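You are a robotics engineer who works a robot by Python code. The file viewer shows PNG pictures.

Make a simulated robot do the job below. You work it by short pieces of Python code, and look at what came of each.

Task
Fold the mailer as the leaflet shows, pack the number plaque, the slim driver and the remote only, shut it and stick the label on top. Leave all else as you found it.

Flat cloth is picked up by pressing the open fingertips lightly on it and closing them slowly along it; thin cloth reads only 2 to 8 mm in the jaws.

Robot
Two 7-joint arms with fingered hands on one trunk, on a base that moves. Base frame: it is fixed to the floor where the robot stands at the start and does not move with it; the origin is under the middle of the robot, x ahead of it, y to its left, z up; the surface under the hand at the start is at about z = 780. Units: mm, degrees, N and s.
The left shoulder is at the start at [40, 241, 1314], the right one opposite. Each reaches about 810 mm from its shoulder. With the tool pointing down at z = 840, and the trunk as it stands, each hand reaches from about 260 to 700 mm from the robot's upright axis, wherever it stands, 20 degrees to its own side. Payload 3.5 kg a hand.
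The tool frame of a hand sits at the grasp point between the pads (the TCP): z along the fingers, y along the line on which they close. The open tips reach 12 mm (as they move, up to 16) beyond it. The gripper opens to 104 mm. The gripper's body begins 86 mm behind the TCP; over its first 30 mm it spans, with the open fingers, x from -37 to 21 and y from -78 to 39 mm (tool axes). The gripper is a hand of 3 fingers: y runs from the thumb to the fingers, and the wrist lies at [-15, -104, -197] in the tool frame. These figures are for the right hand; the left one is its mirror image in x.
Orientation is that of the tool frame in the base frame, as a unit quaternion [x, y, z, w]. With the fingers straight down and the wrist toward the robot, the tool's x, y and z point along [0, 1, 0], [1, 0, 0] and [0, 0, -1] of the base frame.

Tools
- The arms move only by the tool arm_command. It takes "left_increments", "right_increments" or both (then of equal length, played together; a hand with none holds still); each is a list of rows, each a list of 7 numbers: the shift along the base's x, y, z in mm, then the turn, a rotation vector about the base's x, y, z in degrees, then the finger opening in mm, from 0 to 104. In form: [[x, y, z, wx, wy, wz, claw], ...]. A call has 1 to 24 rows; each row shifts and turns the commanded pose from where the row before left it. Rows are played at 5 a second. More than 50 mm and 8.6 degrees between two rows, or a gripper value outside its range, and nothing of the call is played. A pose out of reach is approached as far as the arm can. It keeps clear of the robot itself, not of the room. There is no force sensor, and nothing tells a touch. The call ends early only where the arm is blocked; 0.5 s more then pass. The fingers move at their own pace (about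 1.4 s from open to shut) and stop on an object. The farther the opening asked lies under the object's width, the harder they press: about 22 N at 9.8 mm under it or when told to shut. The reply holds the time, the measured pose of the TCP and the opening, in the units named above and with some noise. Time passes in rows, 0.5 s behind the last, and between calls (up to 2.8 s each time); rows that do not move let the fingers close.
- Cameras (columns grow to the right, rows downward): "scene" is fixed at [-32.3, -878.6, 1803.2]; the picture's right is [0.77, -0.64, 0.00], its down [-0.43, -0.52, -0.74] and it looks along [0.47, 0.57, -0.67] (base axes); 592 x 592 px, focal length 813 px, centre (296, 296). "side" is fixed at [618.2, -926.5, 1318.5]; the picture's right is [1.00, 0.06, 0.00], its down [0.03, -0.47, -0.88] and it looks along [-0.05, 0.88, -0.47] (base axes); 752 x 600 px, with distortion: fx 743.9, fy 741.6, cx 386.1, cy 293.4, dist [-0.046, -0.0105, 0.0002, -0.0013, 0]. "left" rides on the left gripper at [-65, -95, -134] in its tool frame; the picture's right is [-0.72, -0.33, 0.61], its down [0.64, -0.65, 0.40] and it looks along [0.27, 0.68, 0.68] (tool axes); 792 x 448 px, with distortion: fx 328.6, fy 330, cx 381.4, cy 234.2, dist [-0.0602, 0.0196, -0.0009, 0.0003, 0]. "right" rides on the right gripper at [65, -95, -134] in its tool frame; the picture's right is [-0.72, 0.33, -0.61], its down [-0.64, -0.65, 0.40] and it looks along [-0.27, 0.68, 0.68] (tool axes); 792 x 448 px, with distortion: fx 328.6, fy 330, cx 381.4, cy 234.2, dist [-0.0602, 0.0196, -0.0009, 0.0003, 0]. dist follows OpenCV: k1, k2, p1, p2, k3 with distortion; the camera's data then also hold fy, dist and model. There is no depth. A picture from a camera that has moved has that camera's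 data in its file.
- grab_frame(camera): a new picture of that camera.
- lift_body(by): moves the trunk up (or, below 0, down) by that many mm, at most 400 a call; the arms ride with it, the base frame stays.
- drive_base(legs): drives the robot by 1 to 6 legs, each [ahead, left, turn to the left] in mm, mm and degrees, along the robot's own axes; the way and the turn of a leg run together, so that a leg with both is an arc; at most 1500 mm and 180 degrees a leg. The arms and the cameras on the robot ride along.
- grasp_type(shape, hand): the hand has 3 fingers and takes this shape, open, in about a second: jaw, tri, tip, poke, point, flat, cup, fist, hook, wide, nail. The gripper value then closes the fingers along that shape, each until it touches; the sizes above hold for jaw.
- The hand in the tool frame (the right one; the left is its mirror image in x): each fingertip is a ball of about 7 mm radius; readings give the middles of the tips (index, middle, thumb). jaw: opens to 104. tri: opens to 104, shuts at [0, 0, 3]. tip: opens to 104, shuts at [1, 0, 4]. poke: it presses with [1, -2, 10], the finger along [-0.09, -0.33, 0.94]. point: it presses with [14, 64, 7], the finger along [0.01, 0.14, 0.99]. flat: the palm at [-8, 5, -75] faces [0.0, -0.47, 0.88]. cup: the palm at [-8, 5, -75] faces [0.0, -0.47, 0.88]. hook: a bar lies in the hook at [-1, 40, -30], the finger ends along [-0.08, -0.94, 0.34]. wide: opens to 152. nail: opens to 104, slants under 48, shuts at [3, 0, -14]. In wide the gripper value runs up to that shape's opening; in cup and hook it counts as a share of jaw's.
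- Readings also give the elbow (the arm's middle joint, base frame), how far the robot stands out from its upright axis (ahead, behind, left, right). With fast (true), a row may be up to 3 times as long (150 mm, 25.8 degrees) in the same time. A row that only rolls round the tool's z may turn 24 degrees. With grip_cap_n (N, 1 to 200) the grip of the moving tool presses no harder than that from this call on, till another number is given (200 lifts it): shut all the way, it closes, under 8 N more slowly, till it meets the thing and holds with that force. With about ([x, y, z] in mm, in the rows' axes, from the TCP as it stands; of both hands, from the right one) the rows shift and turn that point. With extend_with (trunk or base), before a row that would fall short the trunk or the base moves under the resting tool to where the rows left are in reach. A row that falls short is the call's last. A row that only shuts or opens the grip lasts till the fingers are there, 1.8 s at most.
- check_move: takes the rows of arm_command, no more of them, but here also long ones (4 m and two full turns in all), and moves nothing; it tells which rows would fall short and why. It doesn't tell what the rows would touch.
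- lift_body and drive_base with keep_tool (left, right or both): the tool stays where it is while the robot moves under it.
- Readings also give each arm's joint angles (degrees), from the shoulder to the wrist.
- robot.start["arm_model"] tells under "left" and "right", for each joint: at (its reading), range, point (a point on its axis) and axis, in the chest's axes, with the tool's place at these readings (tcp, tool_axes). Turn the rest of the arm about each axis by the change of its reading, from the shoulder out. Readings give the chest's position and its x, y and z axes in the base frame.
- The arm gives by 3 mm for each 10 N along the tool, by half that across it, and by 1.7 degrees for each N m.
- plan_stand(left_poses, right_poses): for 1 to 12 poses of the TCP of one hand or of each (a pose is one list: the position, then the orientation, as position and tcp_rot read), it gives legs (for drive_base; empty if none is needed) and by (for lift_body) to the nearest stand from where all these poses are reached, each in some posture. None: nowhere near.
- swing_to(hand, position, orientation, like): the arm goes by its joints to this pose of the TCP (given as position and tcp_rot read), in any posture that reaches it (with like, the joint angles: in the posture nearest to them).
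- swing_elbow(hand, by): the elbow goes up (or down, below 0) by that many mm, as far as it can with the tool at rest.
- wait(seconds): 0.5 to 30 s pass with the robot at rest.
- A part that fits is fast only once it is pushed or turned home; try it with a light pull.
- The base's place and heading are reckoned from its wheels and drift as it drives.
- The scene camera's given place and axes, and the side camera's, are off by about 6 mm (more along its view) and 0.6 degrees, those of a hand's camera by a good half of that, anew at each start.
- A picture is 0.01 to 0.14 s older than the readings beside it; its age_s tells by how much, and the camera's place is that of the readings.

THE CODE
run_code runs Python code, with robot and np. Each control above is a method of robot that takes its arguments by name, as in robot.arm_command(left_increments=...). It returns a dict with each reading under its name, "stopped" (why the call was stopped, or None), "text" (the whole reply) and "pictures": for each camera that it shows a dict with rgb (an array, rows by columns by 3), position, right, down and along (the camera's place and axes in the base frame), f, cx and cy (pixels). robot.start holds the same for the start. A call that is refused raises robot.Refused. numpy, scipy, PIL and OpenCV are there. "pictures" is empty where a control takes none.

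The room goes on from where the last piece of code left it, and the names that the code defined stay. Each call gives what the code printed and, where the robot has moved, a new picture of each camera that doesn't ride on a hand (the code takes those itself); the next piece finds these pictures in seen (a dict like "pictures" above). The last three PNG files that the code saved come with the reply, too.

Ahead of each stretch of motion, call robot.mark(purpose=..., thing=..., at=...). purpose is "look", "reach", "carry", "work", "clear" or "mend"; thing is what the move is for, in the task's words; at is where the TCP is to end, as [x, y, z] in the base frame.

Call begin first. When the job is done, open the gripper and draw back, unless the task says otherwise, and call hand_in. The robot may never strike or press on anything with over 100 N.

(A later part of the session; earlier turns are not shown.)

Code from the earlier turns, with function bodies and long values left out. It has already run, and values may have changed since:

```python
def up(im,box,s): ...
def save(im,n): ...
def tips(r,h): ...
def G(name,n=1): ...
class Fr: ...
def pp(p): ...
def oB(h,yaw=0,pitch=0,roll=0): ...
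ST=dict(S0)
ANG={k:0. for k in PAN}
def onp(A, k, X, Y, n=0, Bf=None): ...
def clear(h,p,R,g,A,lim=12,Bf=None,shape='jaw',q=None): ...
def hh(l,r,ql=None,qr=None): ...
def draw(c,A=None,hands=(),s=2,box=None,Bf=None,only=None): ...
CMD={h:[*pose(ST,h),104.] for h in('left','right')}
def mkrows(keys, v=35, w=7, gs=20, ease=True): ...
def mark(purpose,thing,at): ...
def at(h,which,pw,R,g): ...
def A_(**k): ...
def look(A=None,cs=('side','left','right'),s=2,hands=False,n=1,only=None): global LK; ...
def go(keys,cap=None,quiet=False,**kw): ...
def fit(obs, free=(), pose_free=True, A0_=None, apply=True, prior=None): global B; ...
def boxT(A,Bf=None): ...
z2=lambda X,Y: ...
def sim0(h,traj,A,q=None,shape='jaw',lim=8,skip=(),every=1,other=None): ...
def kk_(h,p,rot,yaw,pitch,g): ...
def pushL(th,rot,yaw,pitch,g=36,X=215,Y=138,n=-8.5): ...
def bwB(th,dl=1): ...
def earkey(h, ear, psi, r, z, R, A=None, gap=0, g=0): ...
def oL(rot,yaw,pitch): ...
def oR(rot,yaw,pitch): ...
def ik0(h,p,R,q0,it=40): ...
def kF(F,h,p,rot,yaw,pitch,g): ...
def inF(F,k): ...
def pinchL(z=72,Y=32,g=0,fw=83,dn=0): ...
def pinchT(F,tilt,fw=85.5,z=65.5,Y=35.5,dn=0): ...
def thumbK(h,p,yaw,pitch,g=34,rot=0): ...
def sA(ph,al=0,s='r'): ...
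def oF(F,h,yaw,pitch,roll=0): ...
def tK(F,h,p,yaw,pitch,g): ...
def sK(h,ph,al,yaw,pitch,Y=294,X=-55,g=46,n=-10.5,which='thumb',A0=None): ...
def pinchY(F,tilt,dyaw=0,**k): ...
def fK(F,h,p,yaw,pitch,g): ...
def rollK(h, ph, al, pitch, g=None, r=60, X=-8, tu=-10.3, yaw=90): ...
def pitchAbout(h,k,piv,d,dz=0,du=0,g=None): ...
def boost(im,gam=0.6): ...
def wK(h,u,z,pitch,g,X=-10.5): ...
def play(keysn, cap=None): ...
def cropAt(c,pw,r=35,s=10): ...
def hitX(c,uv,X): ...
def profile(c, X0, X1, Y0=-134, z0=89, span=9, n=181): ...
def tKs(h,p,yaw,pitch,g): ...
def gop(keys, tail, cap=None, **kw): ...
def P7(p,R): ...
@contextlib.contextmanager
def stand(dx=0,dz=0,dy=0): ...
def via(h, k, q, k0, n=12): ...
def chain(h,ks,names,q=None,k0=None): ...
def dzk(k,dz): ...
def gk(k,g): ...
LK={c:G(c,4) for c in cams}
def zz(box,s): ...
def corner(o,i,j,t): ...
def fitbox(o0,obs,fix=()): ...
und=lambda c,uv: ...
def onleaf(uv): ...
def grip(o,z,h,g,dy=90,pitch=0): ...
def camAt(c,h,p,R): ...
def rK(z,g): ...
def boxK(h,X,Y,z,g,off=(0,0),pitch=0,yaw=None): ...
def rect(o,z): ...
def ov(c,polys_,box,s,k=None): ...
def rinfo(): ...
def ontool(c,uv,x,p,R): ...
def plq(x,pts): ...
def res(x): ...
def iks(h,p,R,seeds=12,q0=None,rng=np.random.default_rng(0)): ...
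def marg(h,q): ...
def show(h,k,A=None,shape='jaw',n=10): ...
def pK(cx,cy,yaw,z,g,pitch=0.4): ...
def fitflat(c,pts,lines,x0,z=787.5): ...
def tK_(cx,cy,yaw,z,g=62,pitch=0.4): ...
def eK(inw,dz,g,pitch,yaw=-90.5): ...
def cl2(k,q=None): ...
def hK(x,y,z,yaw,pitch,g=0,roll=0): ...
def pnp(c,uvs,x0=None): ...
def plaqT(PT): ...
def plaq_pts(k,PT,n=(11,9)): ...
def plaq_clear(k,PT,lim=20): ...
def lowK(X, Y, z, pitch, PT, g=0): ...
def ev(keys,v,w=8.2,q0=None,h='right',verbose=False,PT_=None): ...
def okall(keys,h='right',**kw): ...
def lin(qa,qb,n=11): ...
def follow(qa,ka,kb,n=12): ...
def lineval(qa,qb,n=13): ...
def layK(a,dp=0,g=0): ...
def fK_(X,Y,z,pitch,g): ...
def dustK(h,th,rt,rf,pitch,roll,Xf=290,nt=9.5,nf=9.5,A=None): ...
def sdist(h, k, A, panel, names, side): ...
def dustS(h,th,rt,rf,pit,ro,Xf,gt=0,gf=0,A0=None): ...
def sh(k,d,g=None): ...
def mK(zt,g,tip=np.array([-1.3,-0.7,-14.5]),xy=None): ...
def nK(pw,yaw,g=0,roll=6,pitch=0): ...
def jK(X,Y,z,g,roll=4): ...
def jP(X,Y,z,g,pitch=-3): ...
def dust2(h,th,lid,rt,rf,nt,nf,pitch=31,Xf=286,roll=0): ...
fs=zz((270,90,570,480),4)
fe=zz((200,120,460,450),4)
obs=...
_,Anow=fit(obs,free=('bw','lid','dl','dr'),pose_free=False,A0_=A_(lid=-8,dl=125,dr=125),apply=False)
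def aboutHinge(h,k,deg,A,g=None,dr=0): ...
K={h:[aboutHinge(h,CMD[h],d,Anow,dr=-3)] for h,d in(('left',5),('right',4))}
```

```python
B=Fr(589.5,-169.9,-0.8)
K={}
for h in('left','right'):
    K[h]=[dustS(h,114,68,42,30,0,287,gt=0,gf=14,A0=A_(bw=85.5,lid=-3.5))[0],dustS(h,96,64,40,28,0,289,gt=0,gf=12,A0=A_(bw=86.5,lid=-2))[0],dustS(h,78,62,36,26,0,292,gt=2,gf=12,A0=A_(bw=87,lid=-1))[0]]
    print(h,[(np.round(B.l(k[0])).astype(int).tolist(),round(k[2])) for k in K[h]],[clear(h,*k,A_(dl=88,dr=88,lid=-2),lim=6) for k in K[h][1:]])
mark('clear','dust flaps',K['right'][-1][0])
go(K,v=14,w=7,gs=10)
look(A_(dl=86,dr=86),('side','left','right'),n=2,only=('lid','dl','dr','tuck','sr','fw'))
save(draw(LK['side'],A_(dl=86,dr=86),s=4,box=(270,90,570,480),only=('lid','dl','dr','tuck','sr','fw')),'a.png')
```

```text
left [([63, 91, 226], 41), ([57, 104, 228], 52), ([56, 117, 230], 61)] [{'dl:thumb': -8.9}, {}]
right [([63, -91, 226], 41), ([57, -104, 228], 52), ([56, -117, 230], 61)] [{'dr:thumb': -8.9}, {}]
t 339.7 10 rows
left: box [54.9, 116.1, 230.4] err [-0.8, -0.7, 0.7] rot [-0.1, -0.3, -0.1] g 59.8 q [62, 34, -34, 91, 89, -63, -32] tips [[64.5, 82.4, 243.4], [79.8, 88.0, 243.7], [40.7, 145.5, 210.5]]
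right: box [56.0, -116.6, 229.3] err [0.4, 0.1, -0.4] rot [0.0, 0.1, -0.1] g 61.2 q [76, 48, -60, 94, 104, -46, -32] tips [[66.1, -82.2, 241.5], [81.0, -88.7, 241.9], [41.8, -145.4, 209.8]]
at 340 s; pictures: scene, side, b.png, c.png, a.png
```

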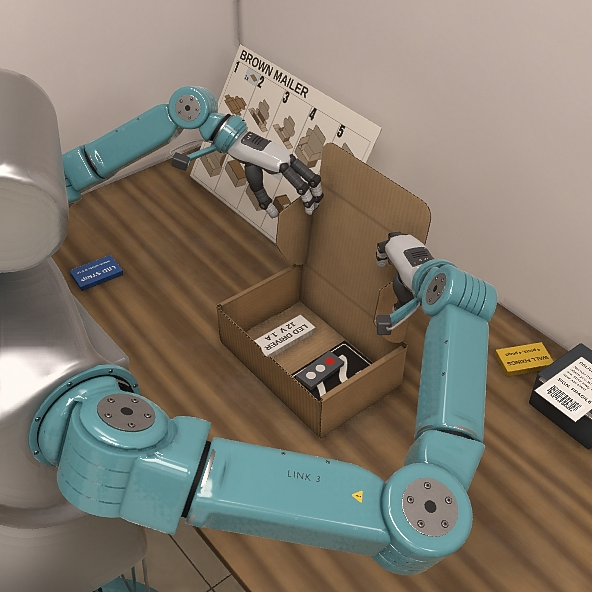

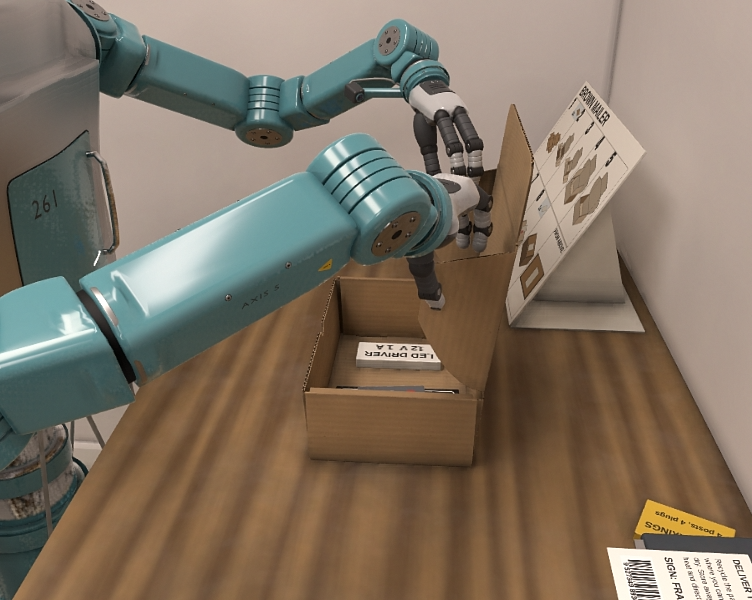

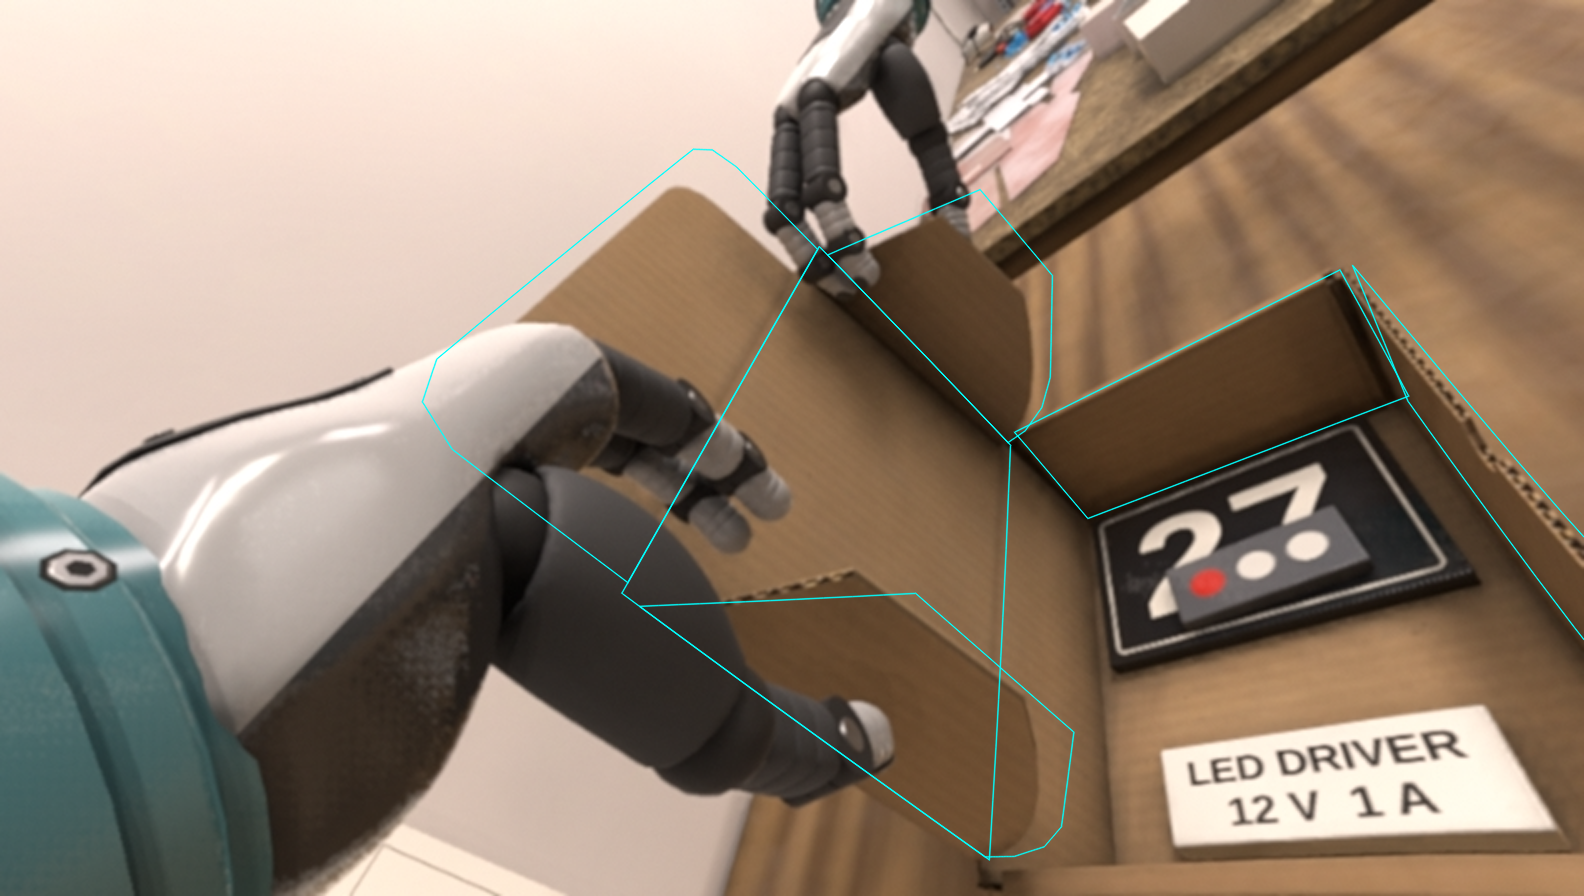

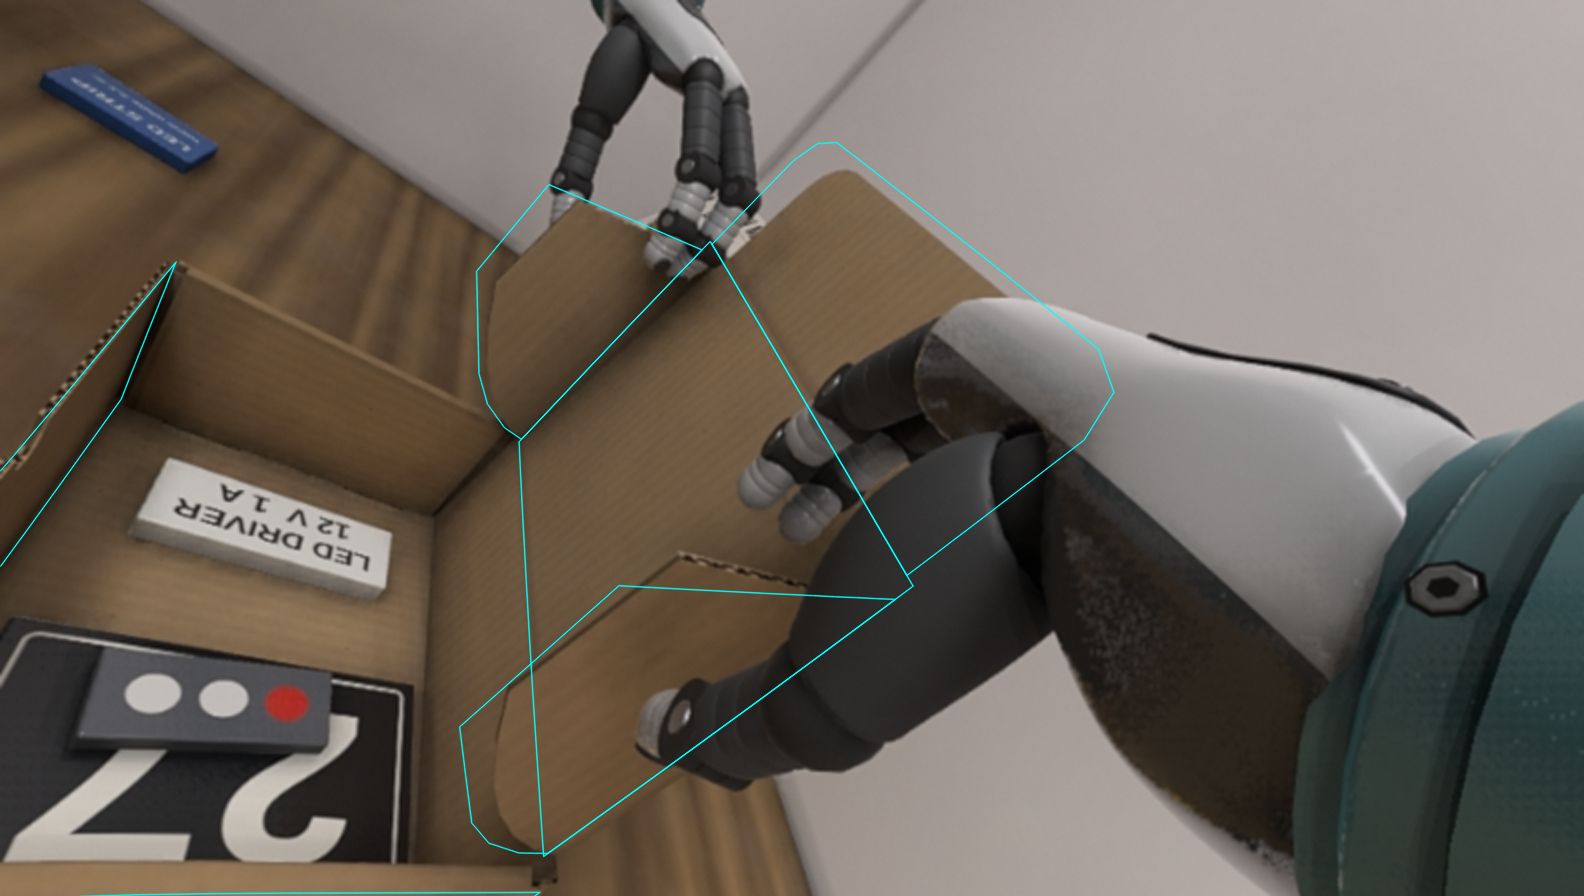

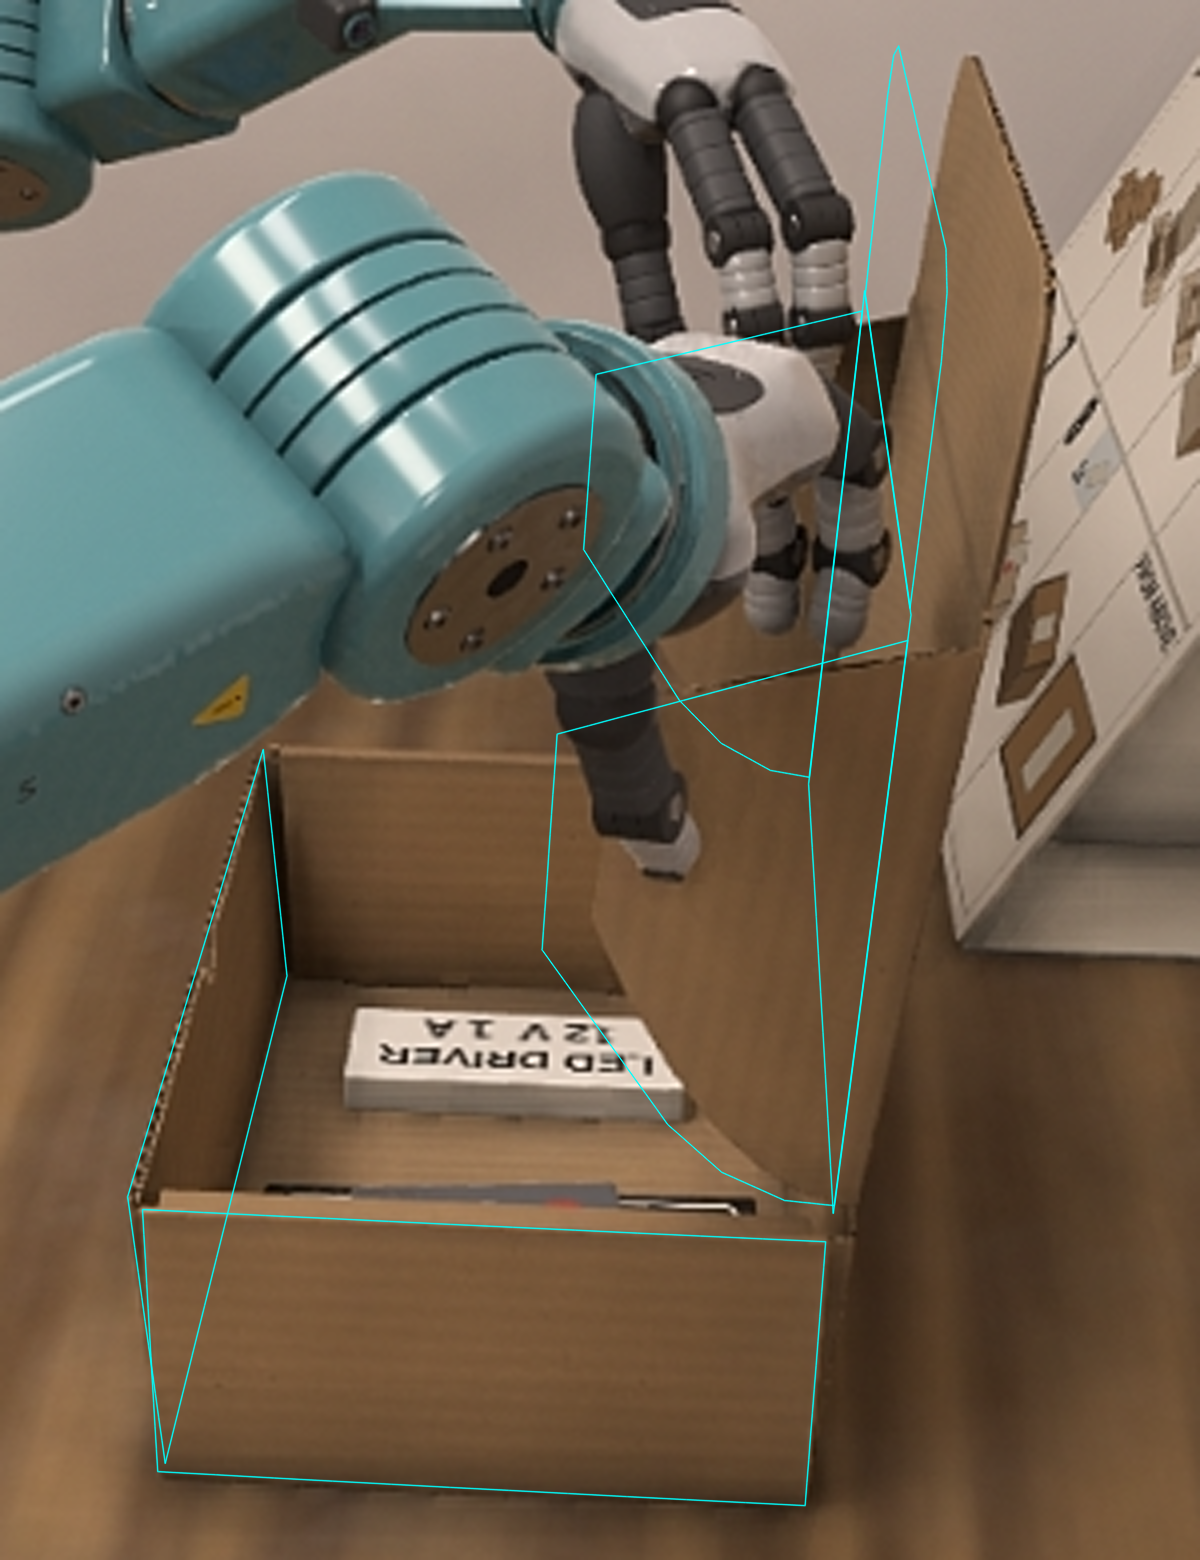

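```python
obs=[('left','dl',310,202,0,z2(853,572)),('left','dl',250,202,0,z2(1024,695)),('left','dr',310,-202,0,z2(933,217)),('left','dr',250,-202,0,z2(1021,293)),
     ('right','dr',310,-202,0,z2(680,553)),('right','dr',250,-202,0,z2(509,688)),('right','dl',310,202,0,z2(584,202)),('right','dl',250,202,0,z2(497,281)),
     ('side','dr',250,-202,0,fs(594,918)),('side','dr',338,-122,0,fs(974,650)),('side','dl',338,122,0,fs(905,318)),('side','bw',174.5,-130,0,fs(848,1238)),
     ('side','base',-86.5,-136,-1.5,fs(158,1478)),('side','base',86.5,-136,-1.5,fs(815,1508)),('side','fw',-176,130,0,fs(268,750)),('side','fw',-176,-130,0,fs(140,1207)),('side','tuck',425,98,0,fs(975,57)),('side','tuck',425,-98,0,fs(1052,272))]
Bn,Anow=fit(obs,free=('bw','fw','lid','dl','dr','tuck'),pose_free=True,A0_=A_(lid=-5,dl=88,dr=88),apply=False)
```

```text
pose [588.8, -171.5, -0.5] {'bw': 83.9, 'fw': 88.6, 'lid': -0.8, 'dl': 91.0, 'dr': 95.4, 'tuck': 0.6} res [1.5, 1.4, 6.1, 2.6, 0.8, 3.2, 1.3, 1.5, 2.1, 2.8, 3.0, 2.0, 2.0, 4.6, 0.2, 2.2, 0.9, 2.8]
at 340 s; pictures: none, as the robot has not moved
```

```python
B=Fr(589.2,-170.8,-0.65); ANG.update(bw=84.5,fw=87.5,lid=-1.5,dl=91,dr=94,tuck=0.5)
def outK(h,th,yaw,r=52,n=9,Xf=298,pitch=18,roll=6,g=58):
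    s=-1 if h=='right' else 1; nm='dr' if h=='right' else 'dl'
    return at(h,'middle',onp(A_(**{nm:th}),nm,Xf,s*(122+r),n),oB(h,-s*yaw,pitch,s*roll),g)
K={}
for h,t0,t1 in(('left',91,69),('right',94,66)):
    K[h]=[outK(h,t0,72,n=20,Xf=312,pitch=22,roll=3),outK(h,t0,82,n=11),outK(h,t1,88,roll=9)]
rows,traj=mkrows(K,v=12,w=6)
for h in K: q=sim0(h,traj[h],ANG,lim=6)
for h,t1 in(('left',69),('right',66)): print(clear(h,*K[h][-1],A_(dl=t1,dr=t1),lim=10))
```

```text
1 [48, 122, 228] [63, 35, -35, 91, 90, -65, -34] 0 elb [356, 234, 1025] {} {} 
2 [40, 129, 223] [63, 36, -35, 90, 92, -69, -38] 0 elb [356, 237, 1029] {} {} 
3 [41, 136, 216] [65, 35, -36, 86, 94, -73, -45] 0 elb [362, 233, 1034] {} {} 
4 [43, 143, 210] [67, 33, -37, 81, 96, -77, -53] 0 elb [370, 226, 1041] {} {'dl:index': -1.6, 'dl:middle': 3.2} 
5 [45, 151, 209] [68, 33, -37, 78, 98, -80, -59] 0 elb [373, 225, 1044] {} {'dl:index': -9.0, 'dl:middle': -4.4} 
6 [47, 161, 209] [69, 33, -36, 76, 99, -82, -63] 0 elb [374, 225, 1047] {} {'dl:index': -4.3, 'dl:middle': -8.0} 
7 [48, 167, 209] [69, 33, -36, 75, 100, -83, -65] 0 elb [373, 227, 1047] {} {'dl:index': 2.2, 'dl:middle': -1.6} 
1 [49, -120, 228] [76, 48, -59, 94, 105, -48, -34] 0 elb [349, -614, 1086] {} {} 
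2 [41, -126, 223] [76, 48, -59, 93, 107, -52, -40] 0 elb [350, -614, 1087] {} {} 
3 [42, -133, 216] [77, 46, -59, 89, 109, -57, -47] 0 elb [356, -607, 1088] {} {'dr:index': 5.7} 
4 [44, -140, 210] [78, 44, -59, 84, 111, -63, -55] 0 elb [364, -599, 1088] {} {'dr:index': -2.6, 'dr:middle': 3.3} 
5 [46, -149, 209] [78, 44, -58, 81, 114, -66, -61] 0 elb [365, -598, 1089] {} {'dr:index': -8.9, 'dr:middle': -5.5} 
6 [47, -162, 209] [78, 44, -57, 79, 115, -69, -65] 0 elb [365, -598, 1089] {} {'dr:index': -0.0, 'dr:middle': -4.3} 
7 [48, -170, 209] [78, 45, -57, 78, 116, -70, -68] 0 elb [363, -600, 1089] {} {'dr:middle': 4.0} 
{'dl:index': 1.7, 'dl:middle': 0.2}
{'dr:index': 2.9, 'dr:middle': 0.2}
at 340 s; pictures: none, as the robot has not moved
```

```python
mark('work','dust flaps',K['right'][-1][0])
for h,t0 in(('left',91),('right',94)): K[h].append(outK(h,t0,80,n=16,Xf=300))
go({h:K[h][:3] for h in K},v=12,w=6,quiet=True); cs_=G('right',1); cl_=G('left',1)
go({h:K[h][3:] for h in K},v=14,w=6)
look(A_(dl=87,dr=87),('side','left','right'),n=2,only=('lid','dl','dr','sr','sl','ir','il'))
save(draw(LK['side'],A_(dl=87,dr=87),s=4,box=(270,90,570,480),only=('lid','dl','dr','tuck','sr','fw')),'a.png')
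```

```text
t 342.9 4 rows
left: box [41.2, 137.7, 212.3] err [-1.5, -0.6, 0.8] rot [-0.2, -0.3, -0.2] g 58.7 q [66, 33, -36, 84, 95, -76, -50] tips [[40.7, 101.1, 219.7], [57.4, 104.4, 220.7], [36.9, 171.8, 198.2]]
right: box [43.2, -136.1, 210.2] err [-0.4, -0.5, -1.2] rot [-0.2, -0.0, 0.3] g 58.2 q [78, 45, -59, 86, 110, -61, -52] tips [[42.6, -100.2, 217.0], [59.0, -103.4, 218.6], [39.6, -170.2, 195.8]]
at 343 s; pictures: scene, side, b.png, c.png, a.png
```

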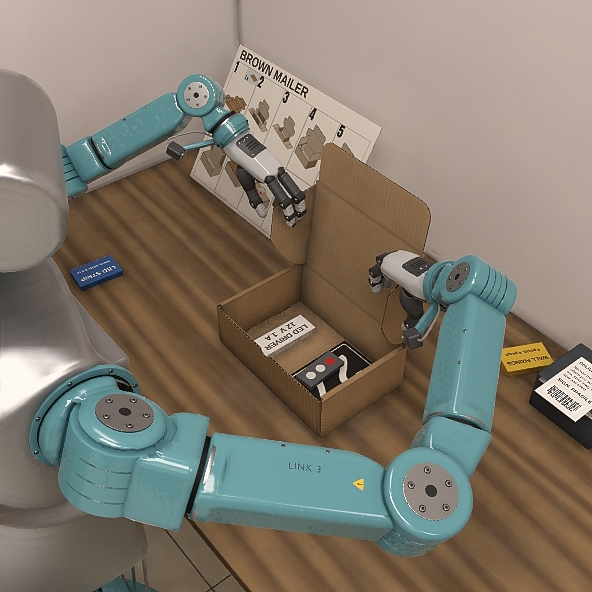

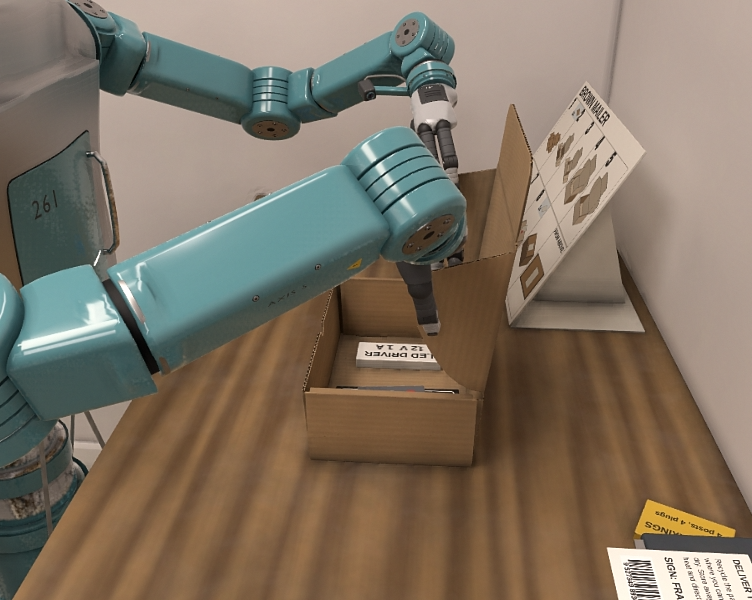

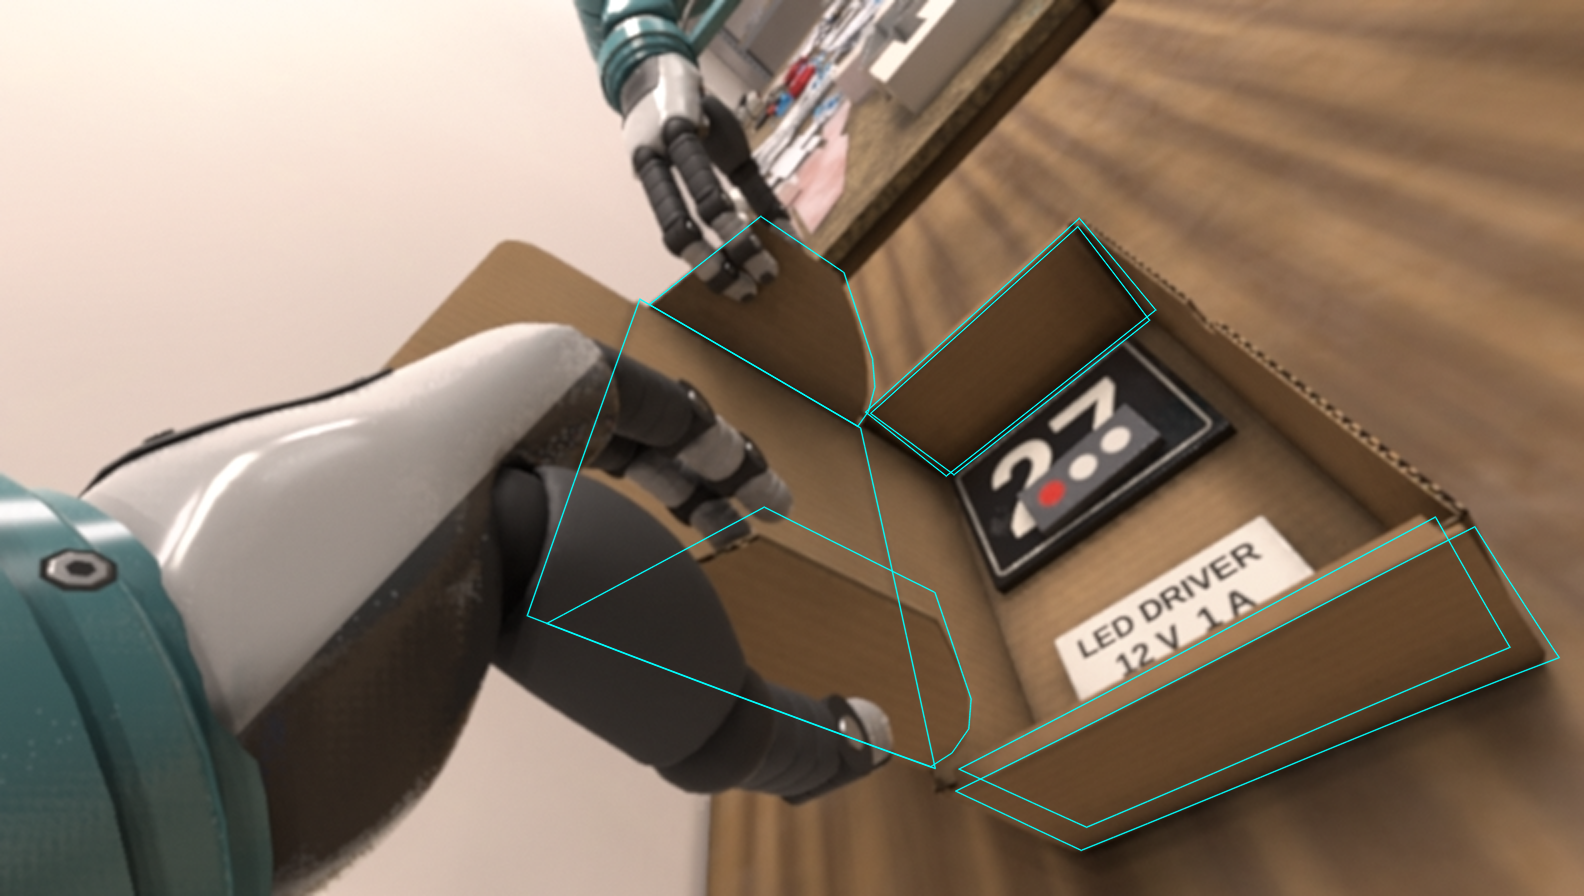

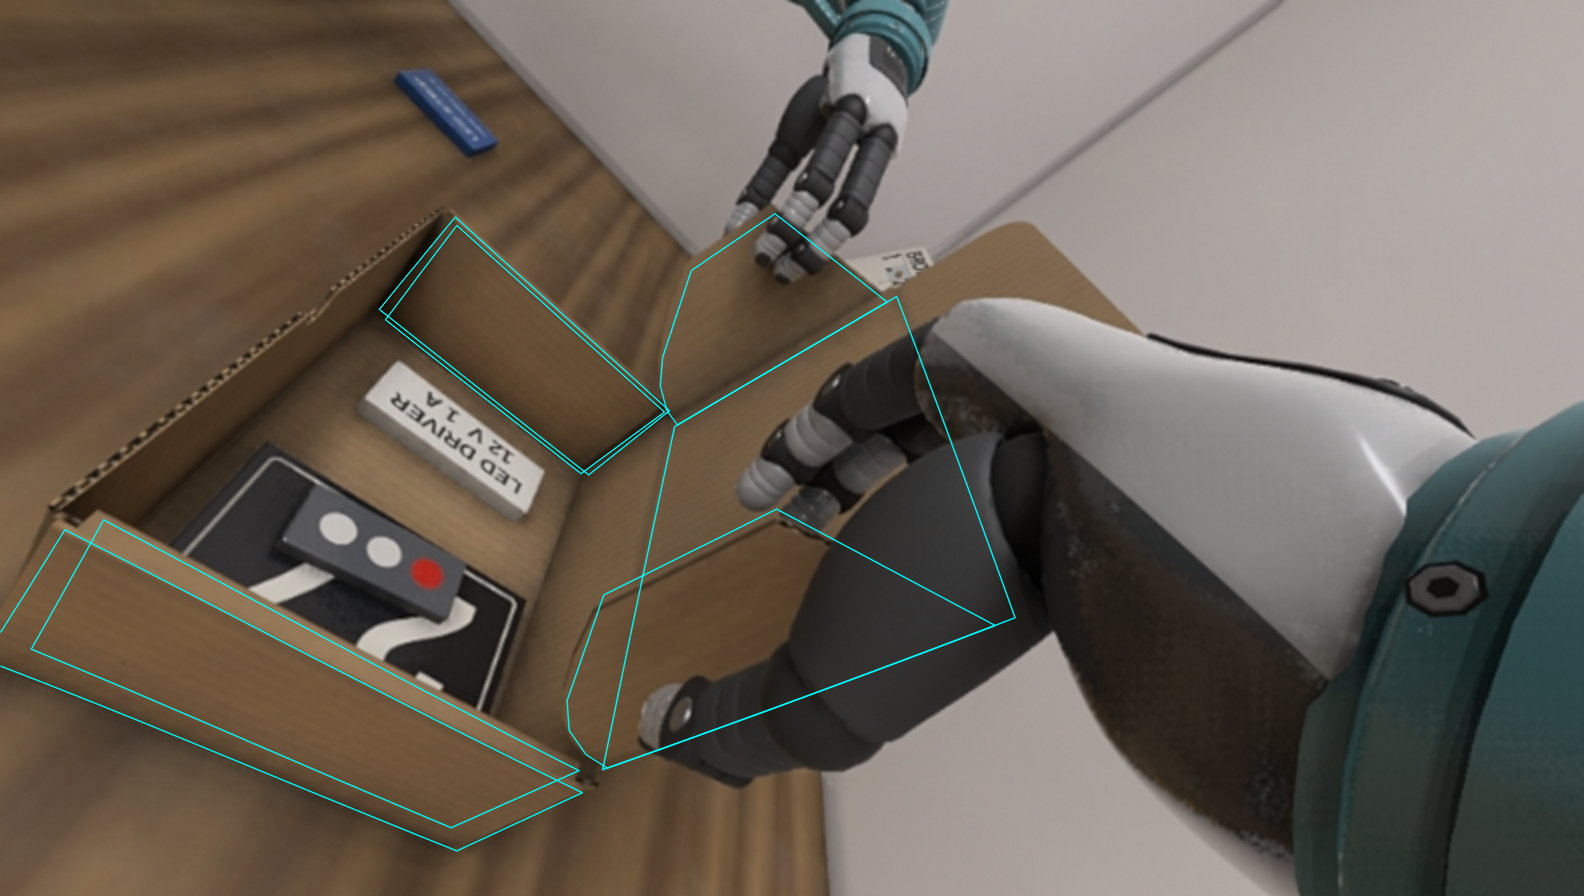

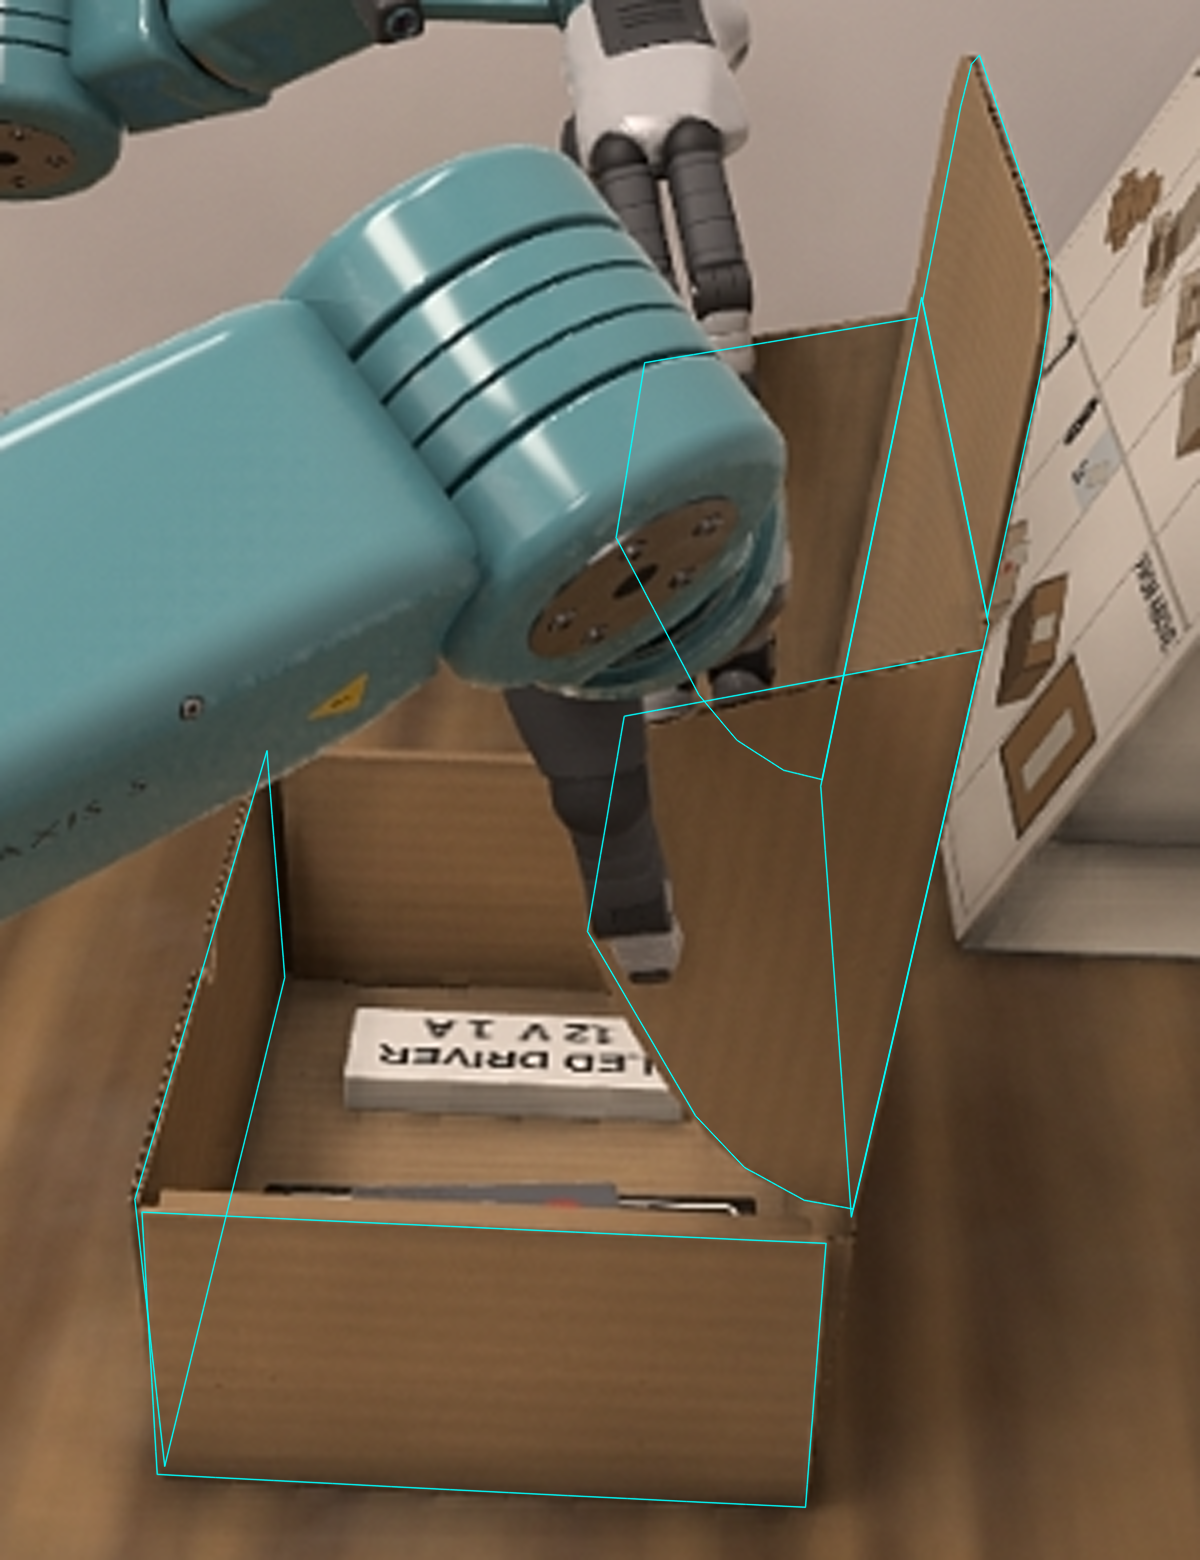

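```python
obs=[('left','dl',310,202,0,z2(757,535)),('left','dl',250,202,0,z2(937,618)),('left','dr',310,-202,0,z2(760,216)),('left','dr',250,-202,0,z2(842,272)),
     ('right','dr',310,-202,0,z2(776,521)),('right','dr',250,-202,0,z2(600,605)),('right','dl',310,202,0,z2(770,206)),('right','dl',250,202,0,z2(685,261)),
     ('side','dr',338,-122,0,fs(974,650)),('side','dl',338,122,0,fs(905,318)),('side','bw',174.5,-130,0,fs(848,1238)),
     ('side','base',-86.5,-136,-1.5,fs(158,1478)),('side','base',86.5,-136,-1.5,fs(815,1508)),('side','fw',-176,-130,0,fs(140,1207)),('side','tuck',425,98,0,fs(975,57)),('side','tuck',425,-98,0,fs(1052,272))]
Bn,Anow=fit(obs,free=('bw','fw','lid','dl','dr','tuck'),pose_free=True,A0_=A_(dl=84,dr=84),apply=False)
save(up(LK['scene']['rgb'],(200,120,460,450),4),'a.png')
save(draw(LK['scene'],Anow,s=4,box=(200,120,460,450),Bf=Bn,only=('lid','dl','dr','tuck')),'b.png')
```

```text
pose [589.1, -172.1, -0.4] {'bw': 85.3, 'fw': 88.3, 'lid': -2.3, 'dl': 78.5, 'dr': 84.6, 'tuck': -0.1} res [3.2, 3.4, 1.7, 1.7, 1.4, 0.5, 2.5, 3.7, 1.7, 1.7, 0.6, 2.6, 4.3, 1.7, 0.6, 2.7]
at 343 s; pictures: a.png, b.png
```

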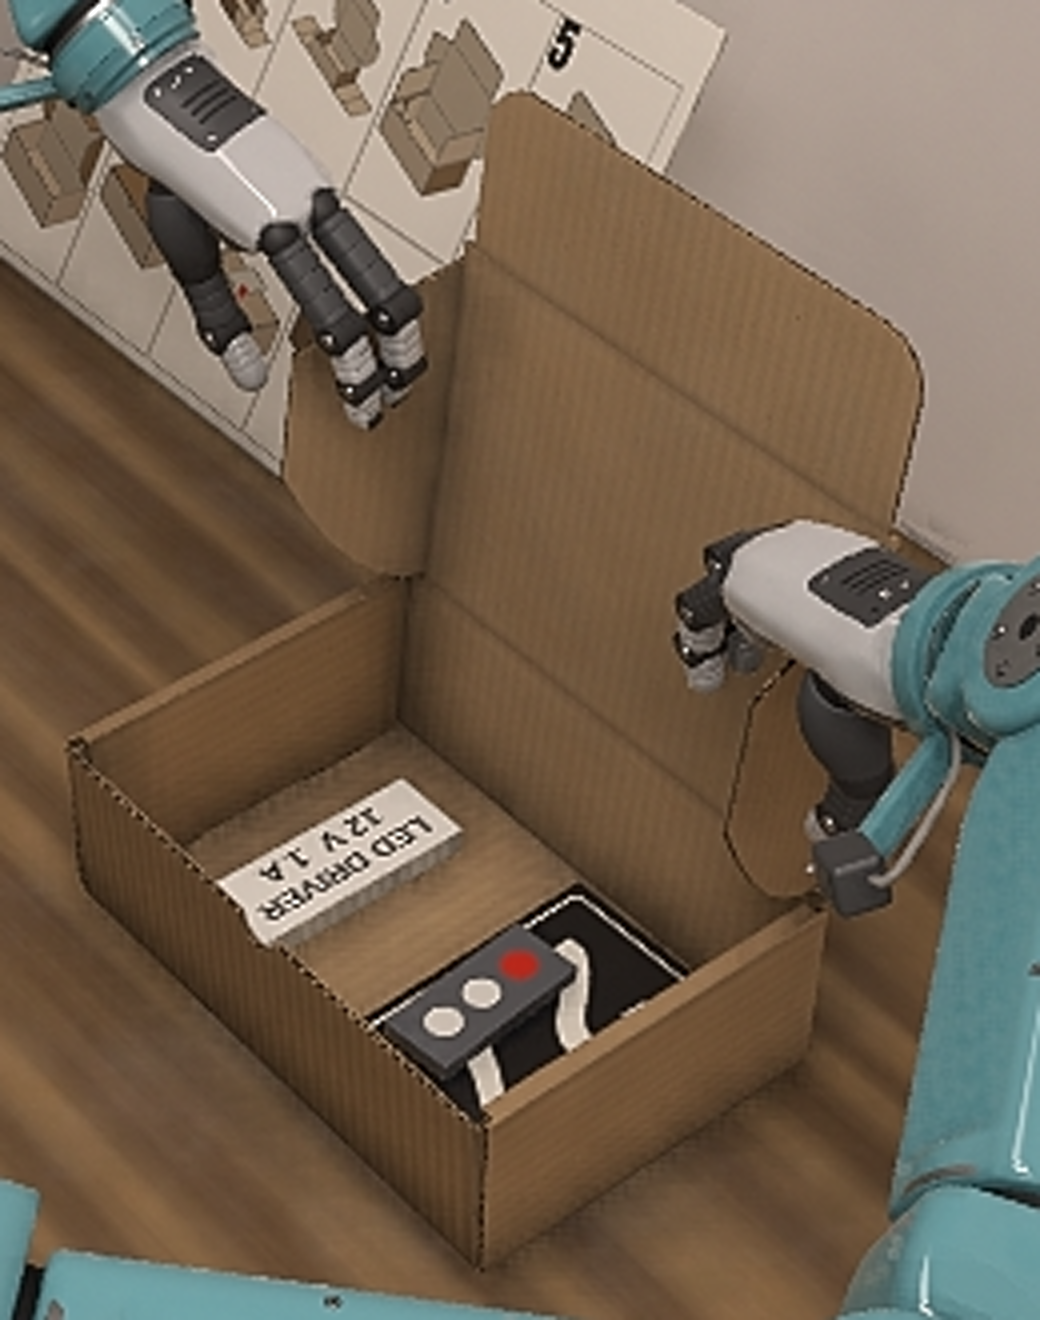

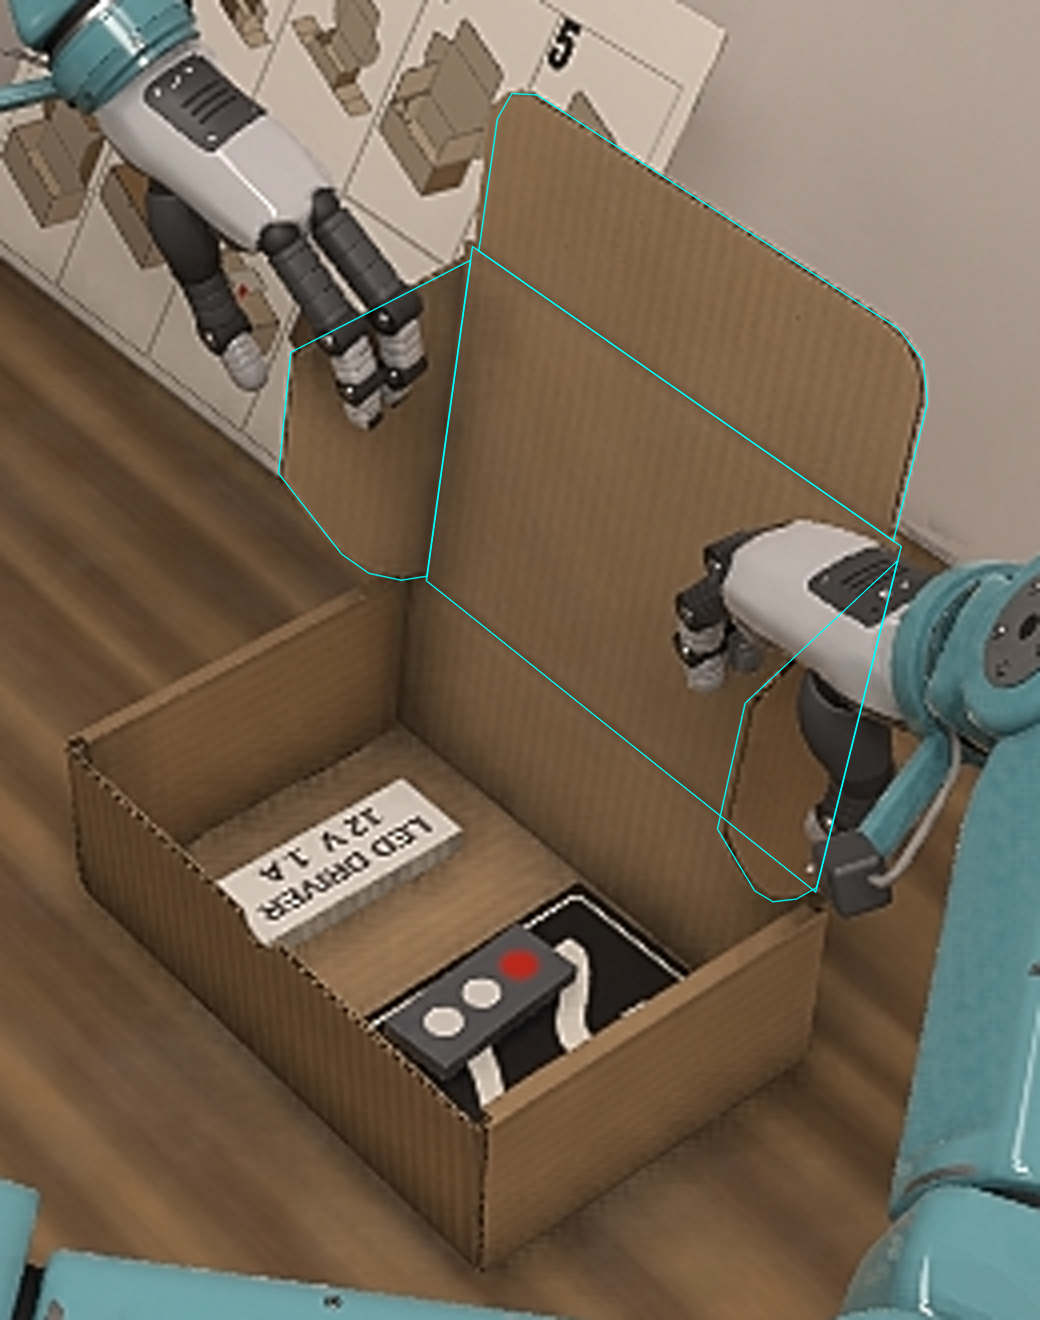

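```python
B=Fr(589.2,-171.2,-0.55); ANG.update(bw=85,fw=88,lid=-2,dl=79,dr=83,tuck=0)
def inK(h,th,g,r=62,n=9.5,Xf=283,yaw=78,pitch=18,roll=4):
    s=-1 if h=='right' else 1; nm='dr' if h=='right' else 'dl'
    return at(h,'thumb',onp(A_(**{nm:th}),nm,Xf,s*(122+r),-n),oB(h,-s*yaw,pitch,s*roll),g)
K={'left':[inK('left',76,36),inK('left',91,26)],'right':[inK('right',78,36),inK('right',89,26)]}
for h in K: print(h,pp(B.l(K[h][-1][0])),clear(h,*K[h][-1],A_(dl=91,dr=89),lim=10))
mark('work','dust flaps',K['right'][-1][0])
go(K,v=[12,6],w=6,gs=12)
look(A_(dl=91,dr=89),('scene','left','right'),n=2,only=('lid','dl','dr'))
save(draw(LK['scene'],A_(dl=91,dr=89),s=4,box=(200,120,460,450),only=('lid','dl','dr','tuck')),'a.png')
```

```text
left [49.0, 111.8, 213.6] {'dl:thumb': -0.3}
right [49.3, -113.9, 213.5] {'dr:thumb': -0.3}
t 344.3 5 rows
left: box [47.0, 111.5, 213.0] err [-2.0, -0.3, -0.6] rot [-0.1, -0.2, -0.1] g 26.4 q [69, 31, -40, 83, 93, -74, -45] tips [[43.7, 96.5, 214.7], [60.7, 97.0, 217.7], [44.1, 121.9, 209.1]]
right: box [49.3, -112.7, 213.3] err [-0.0, 1.2, -0.2] rot [0.0, -0.1, -0.1] g 24.5 q [80, 42, -62, 85, 109, -59, -47] tips [[46.7, -97.0, 214.8], [63.9, -96.1, 216.7], [46.1, -122.9, 208.4]]
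at 345 s; pictures: scene, side, b.png, c.png, a.png
```

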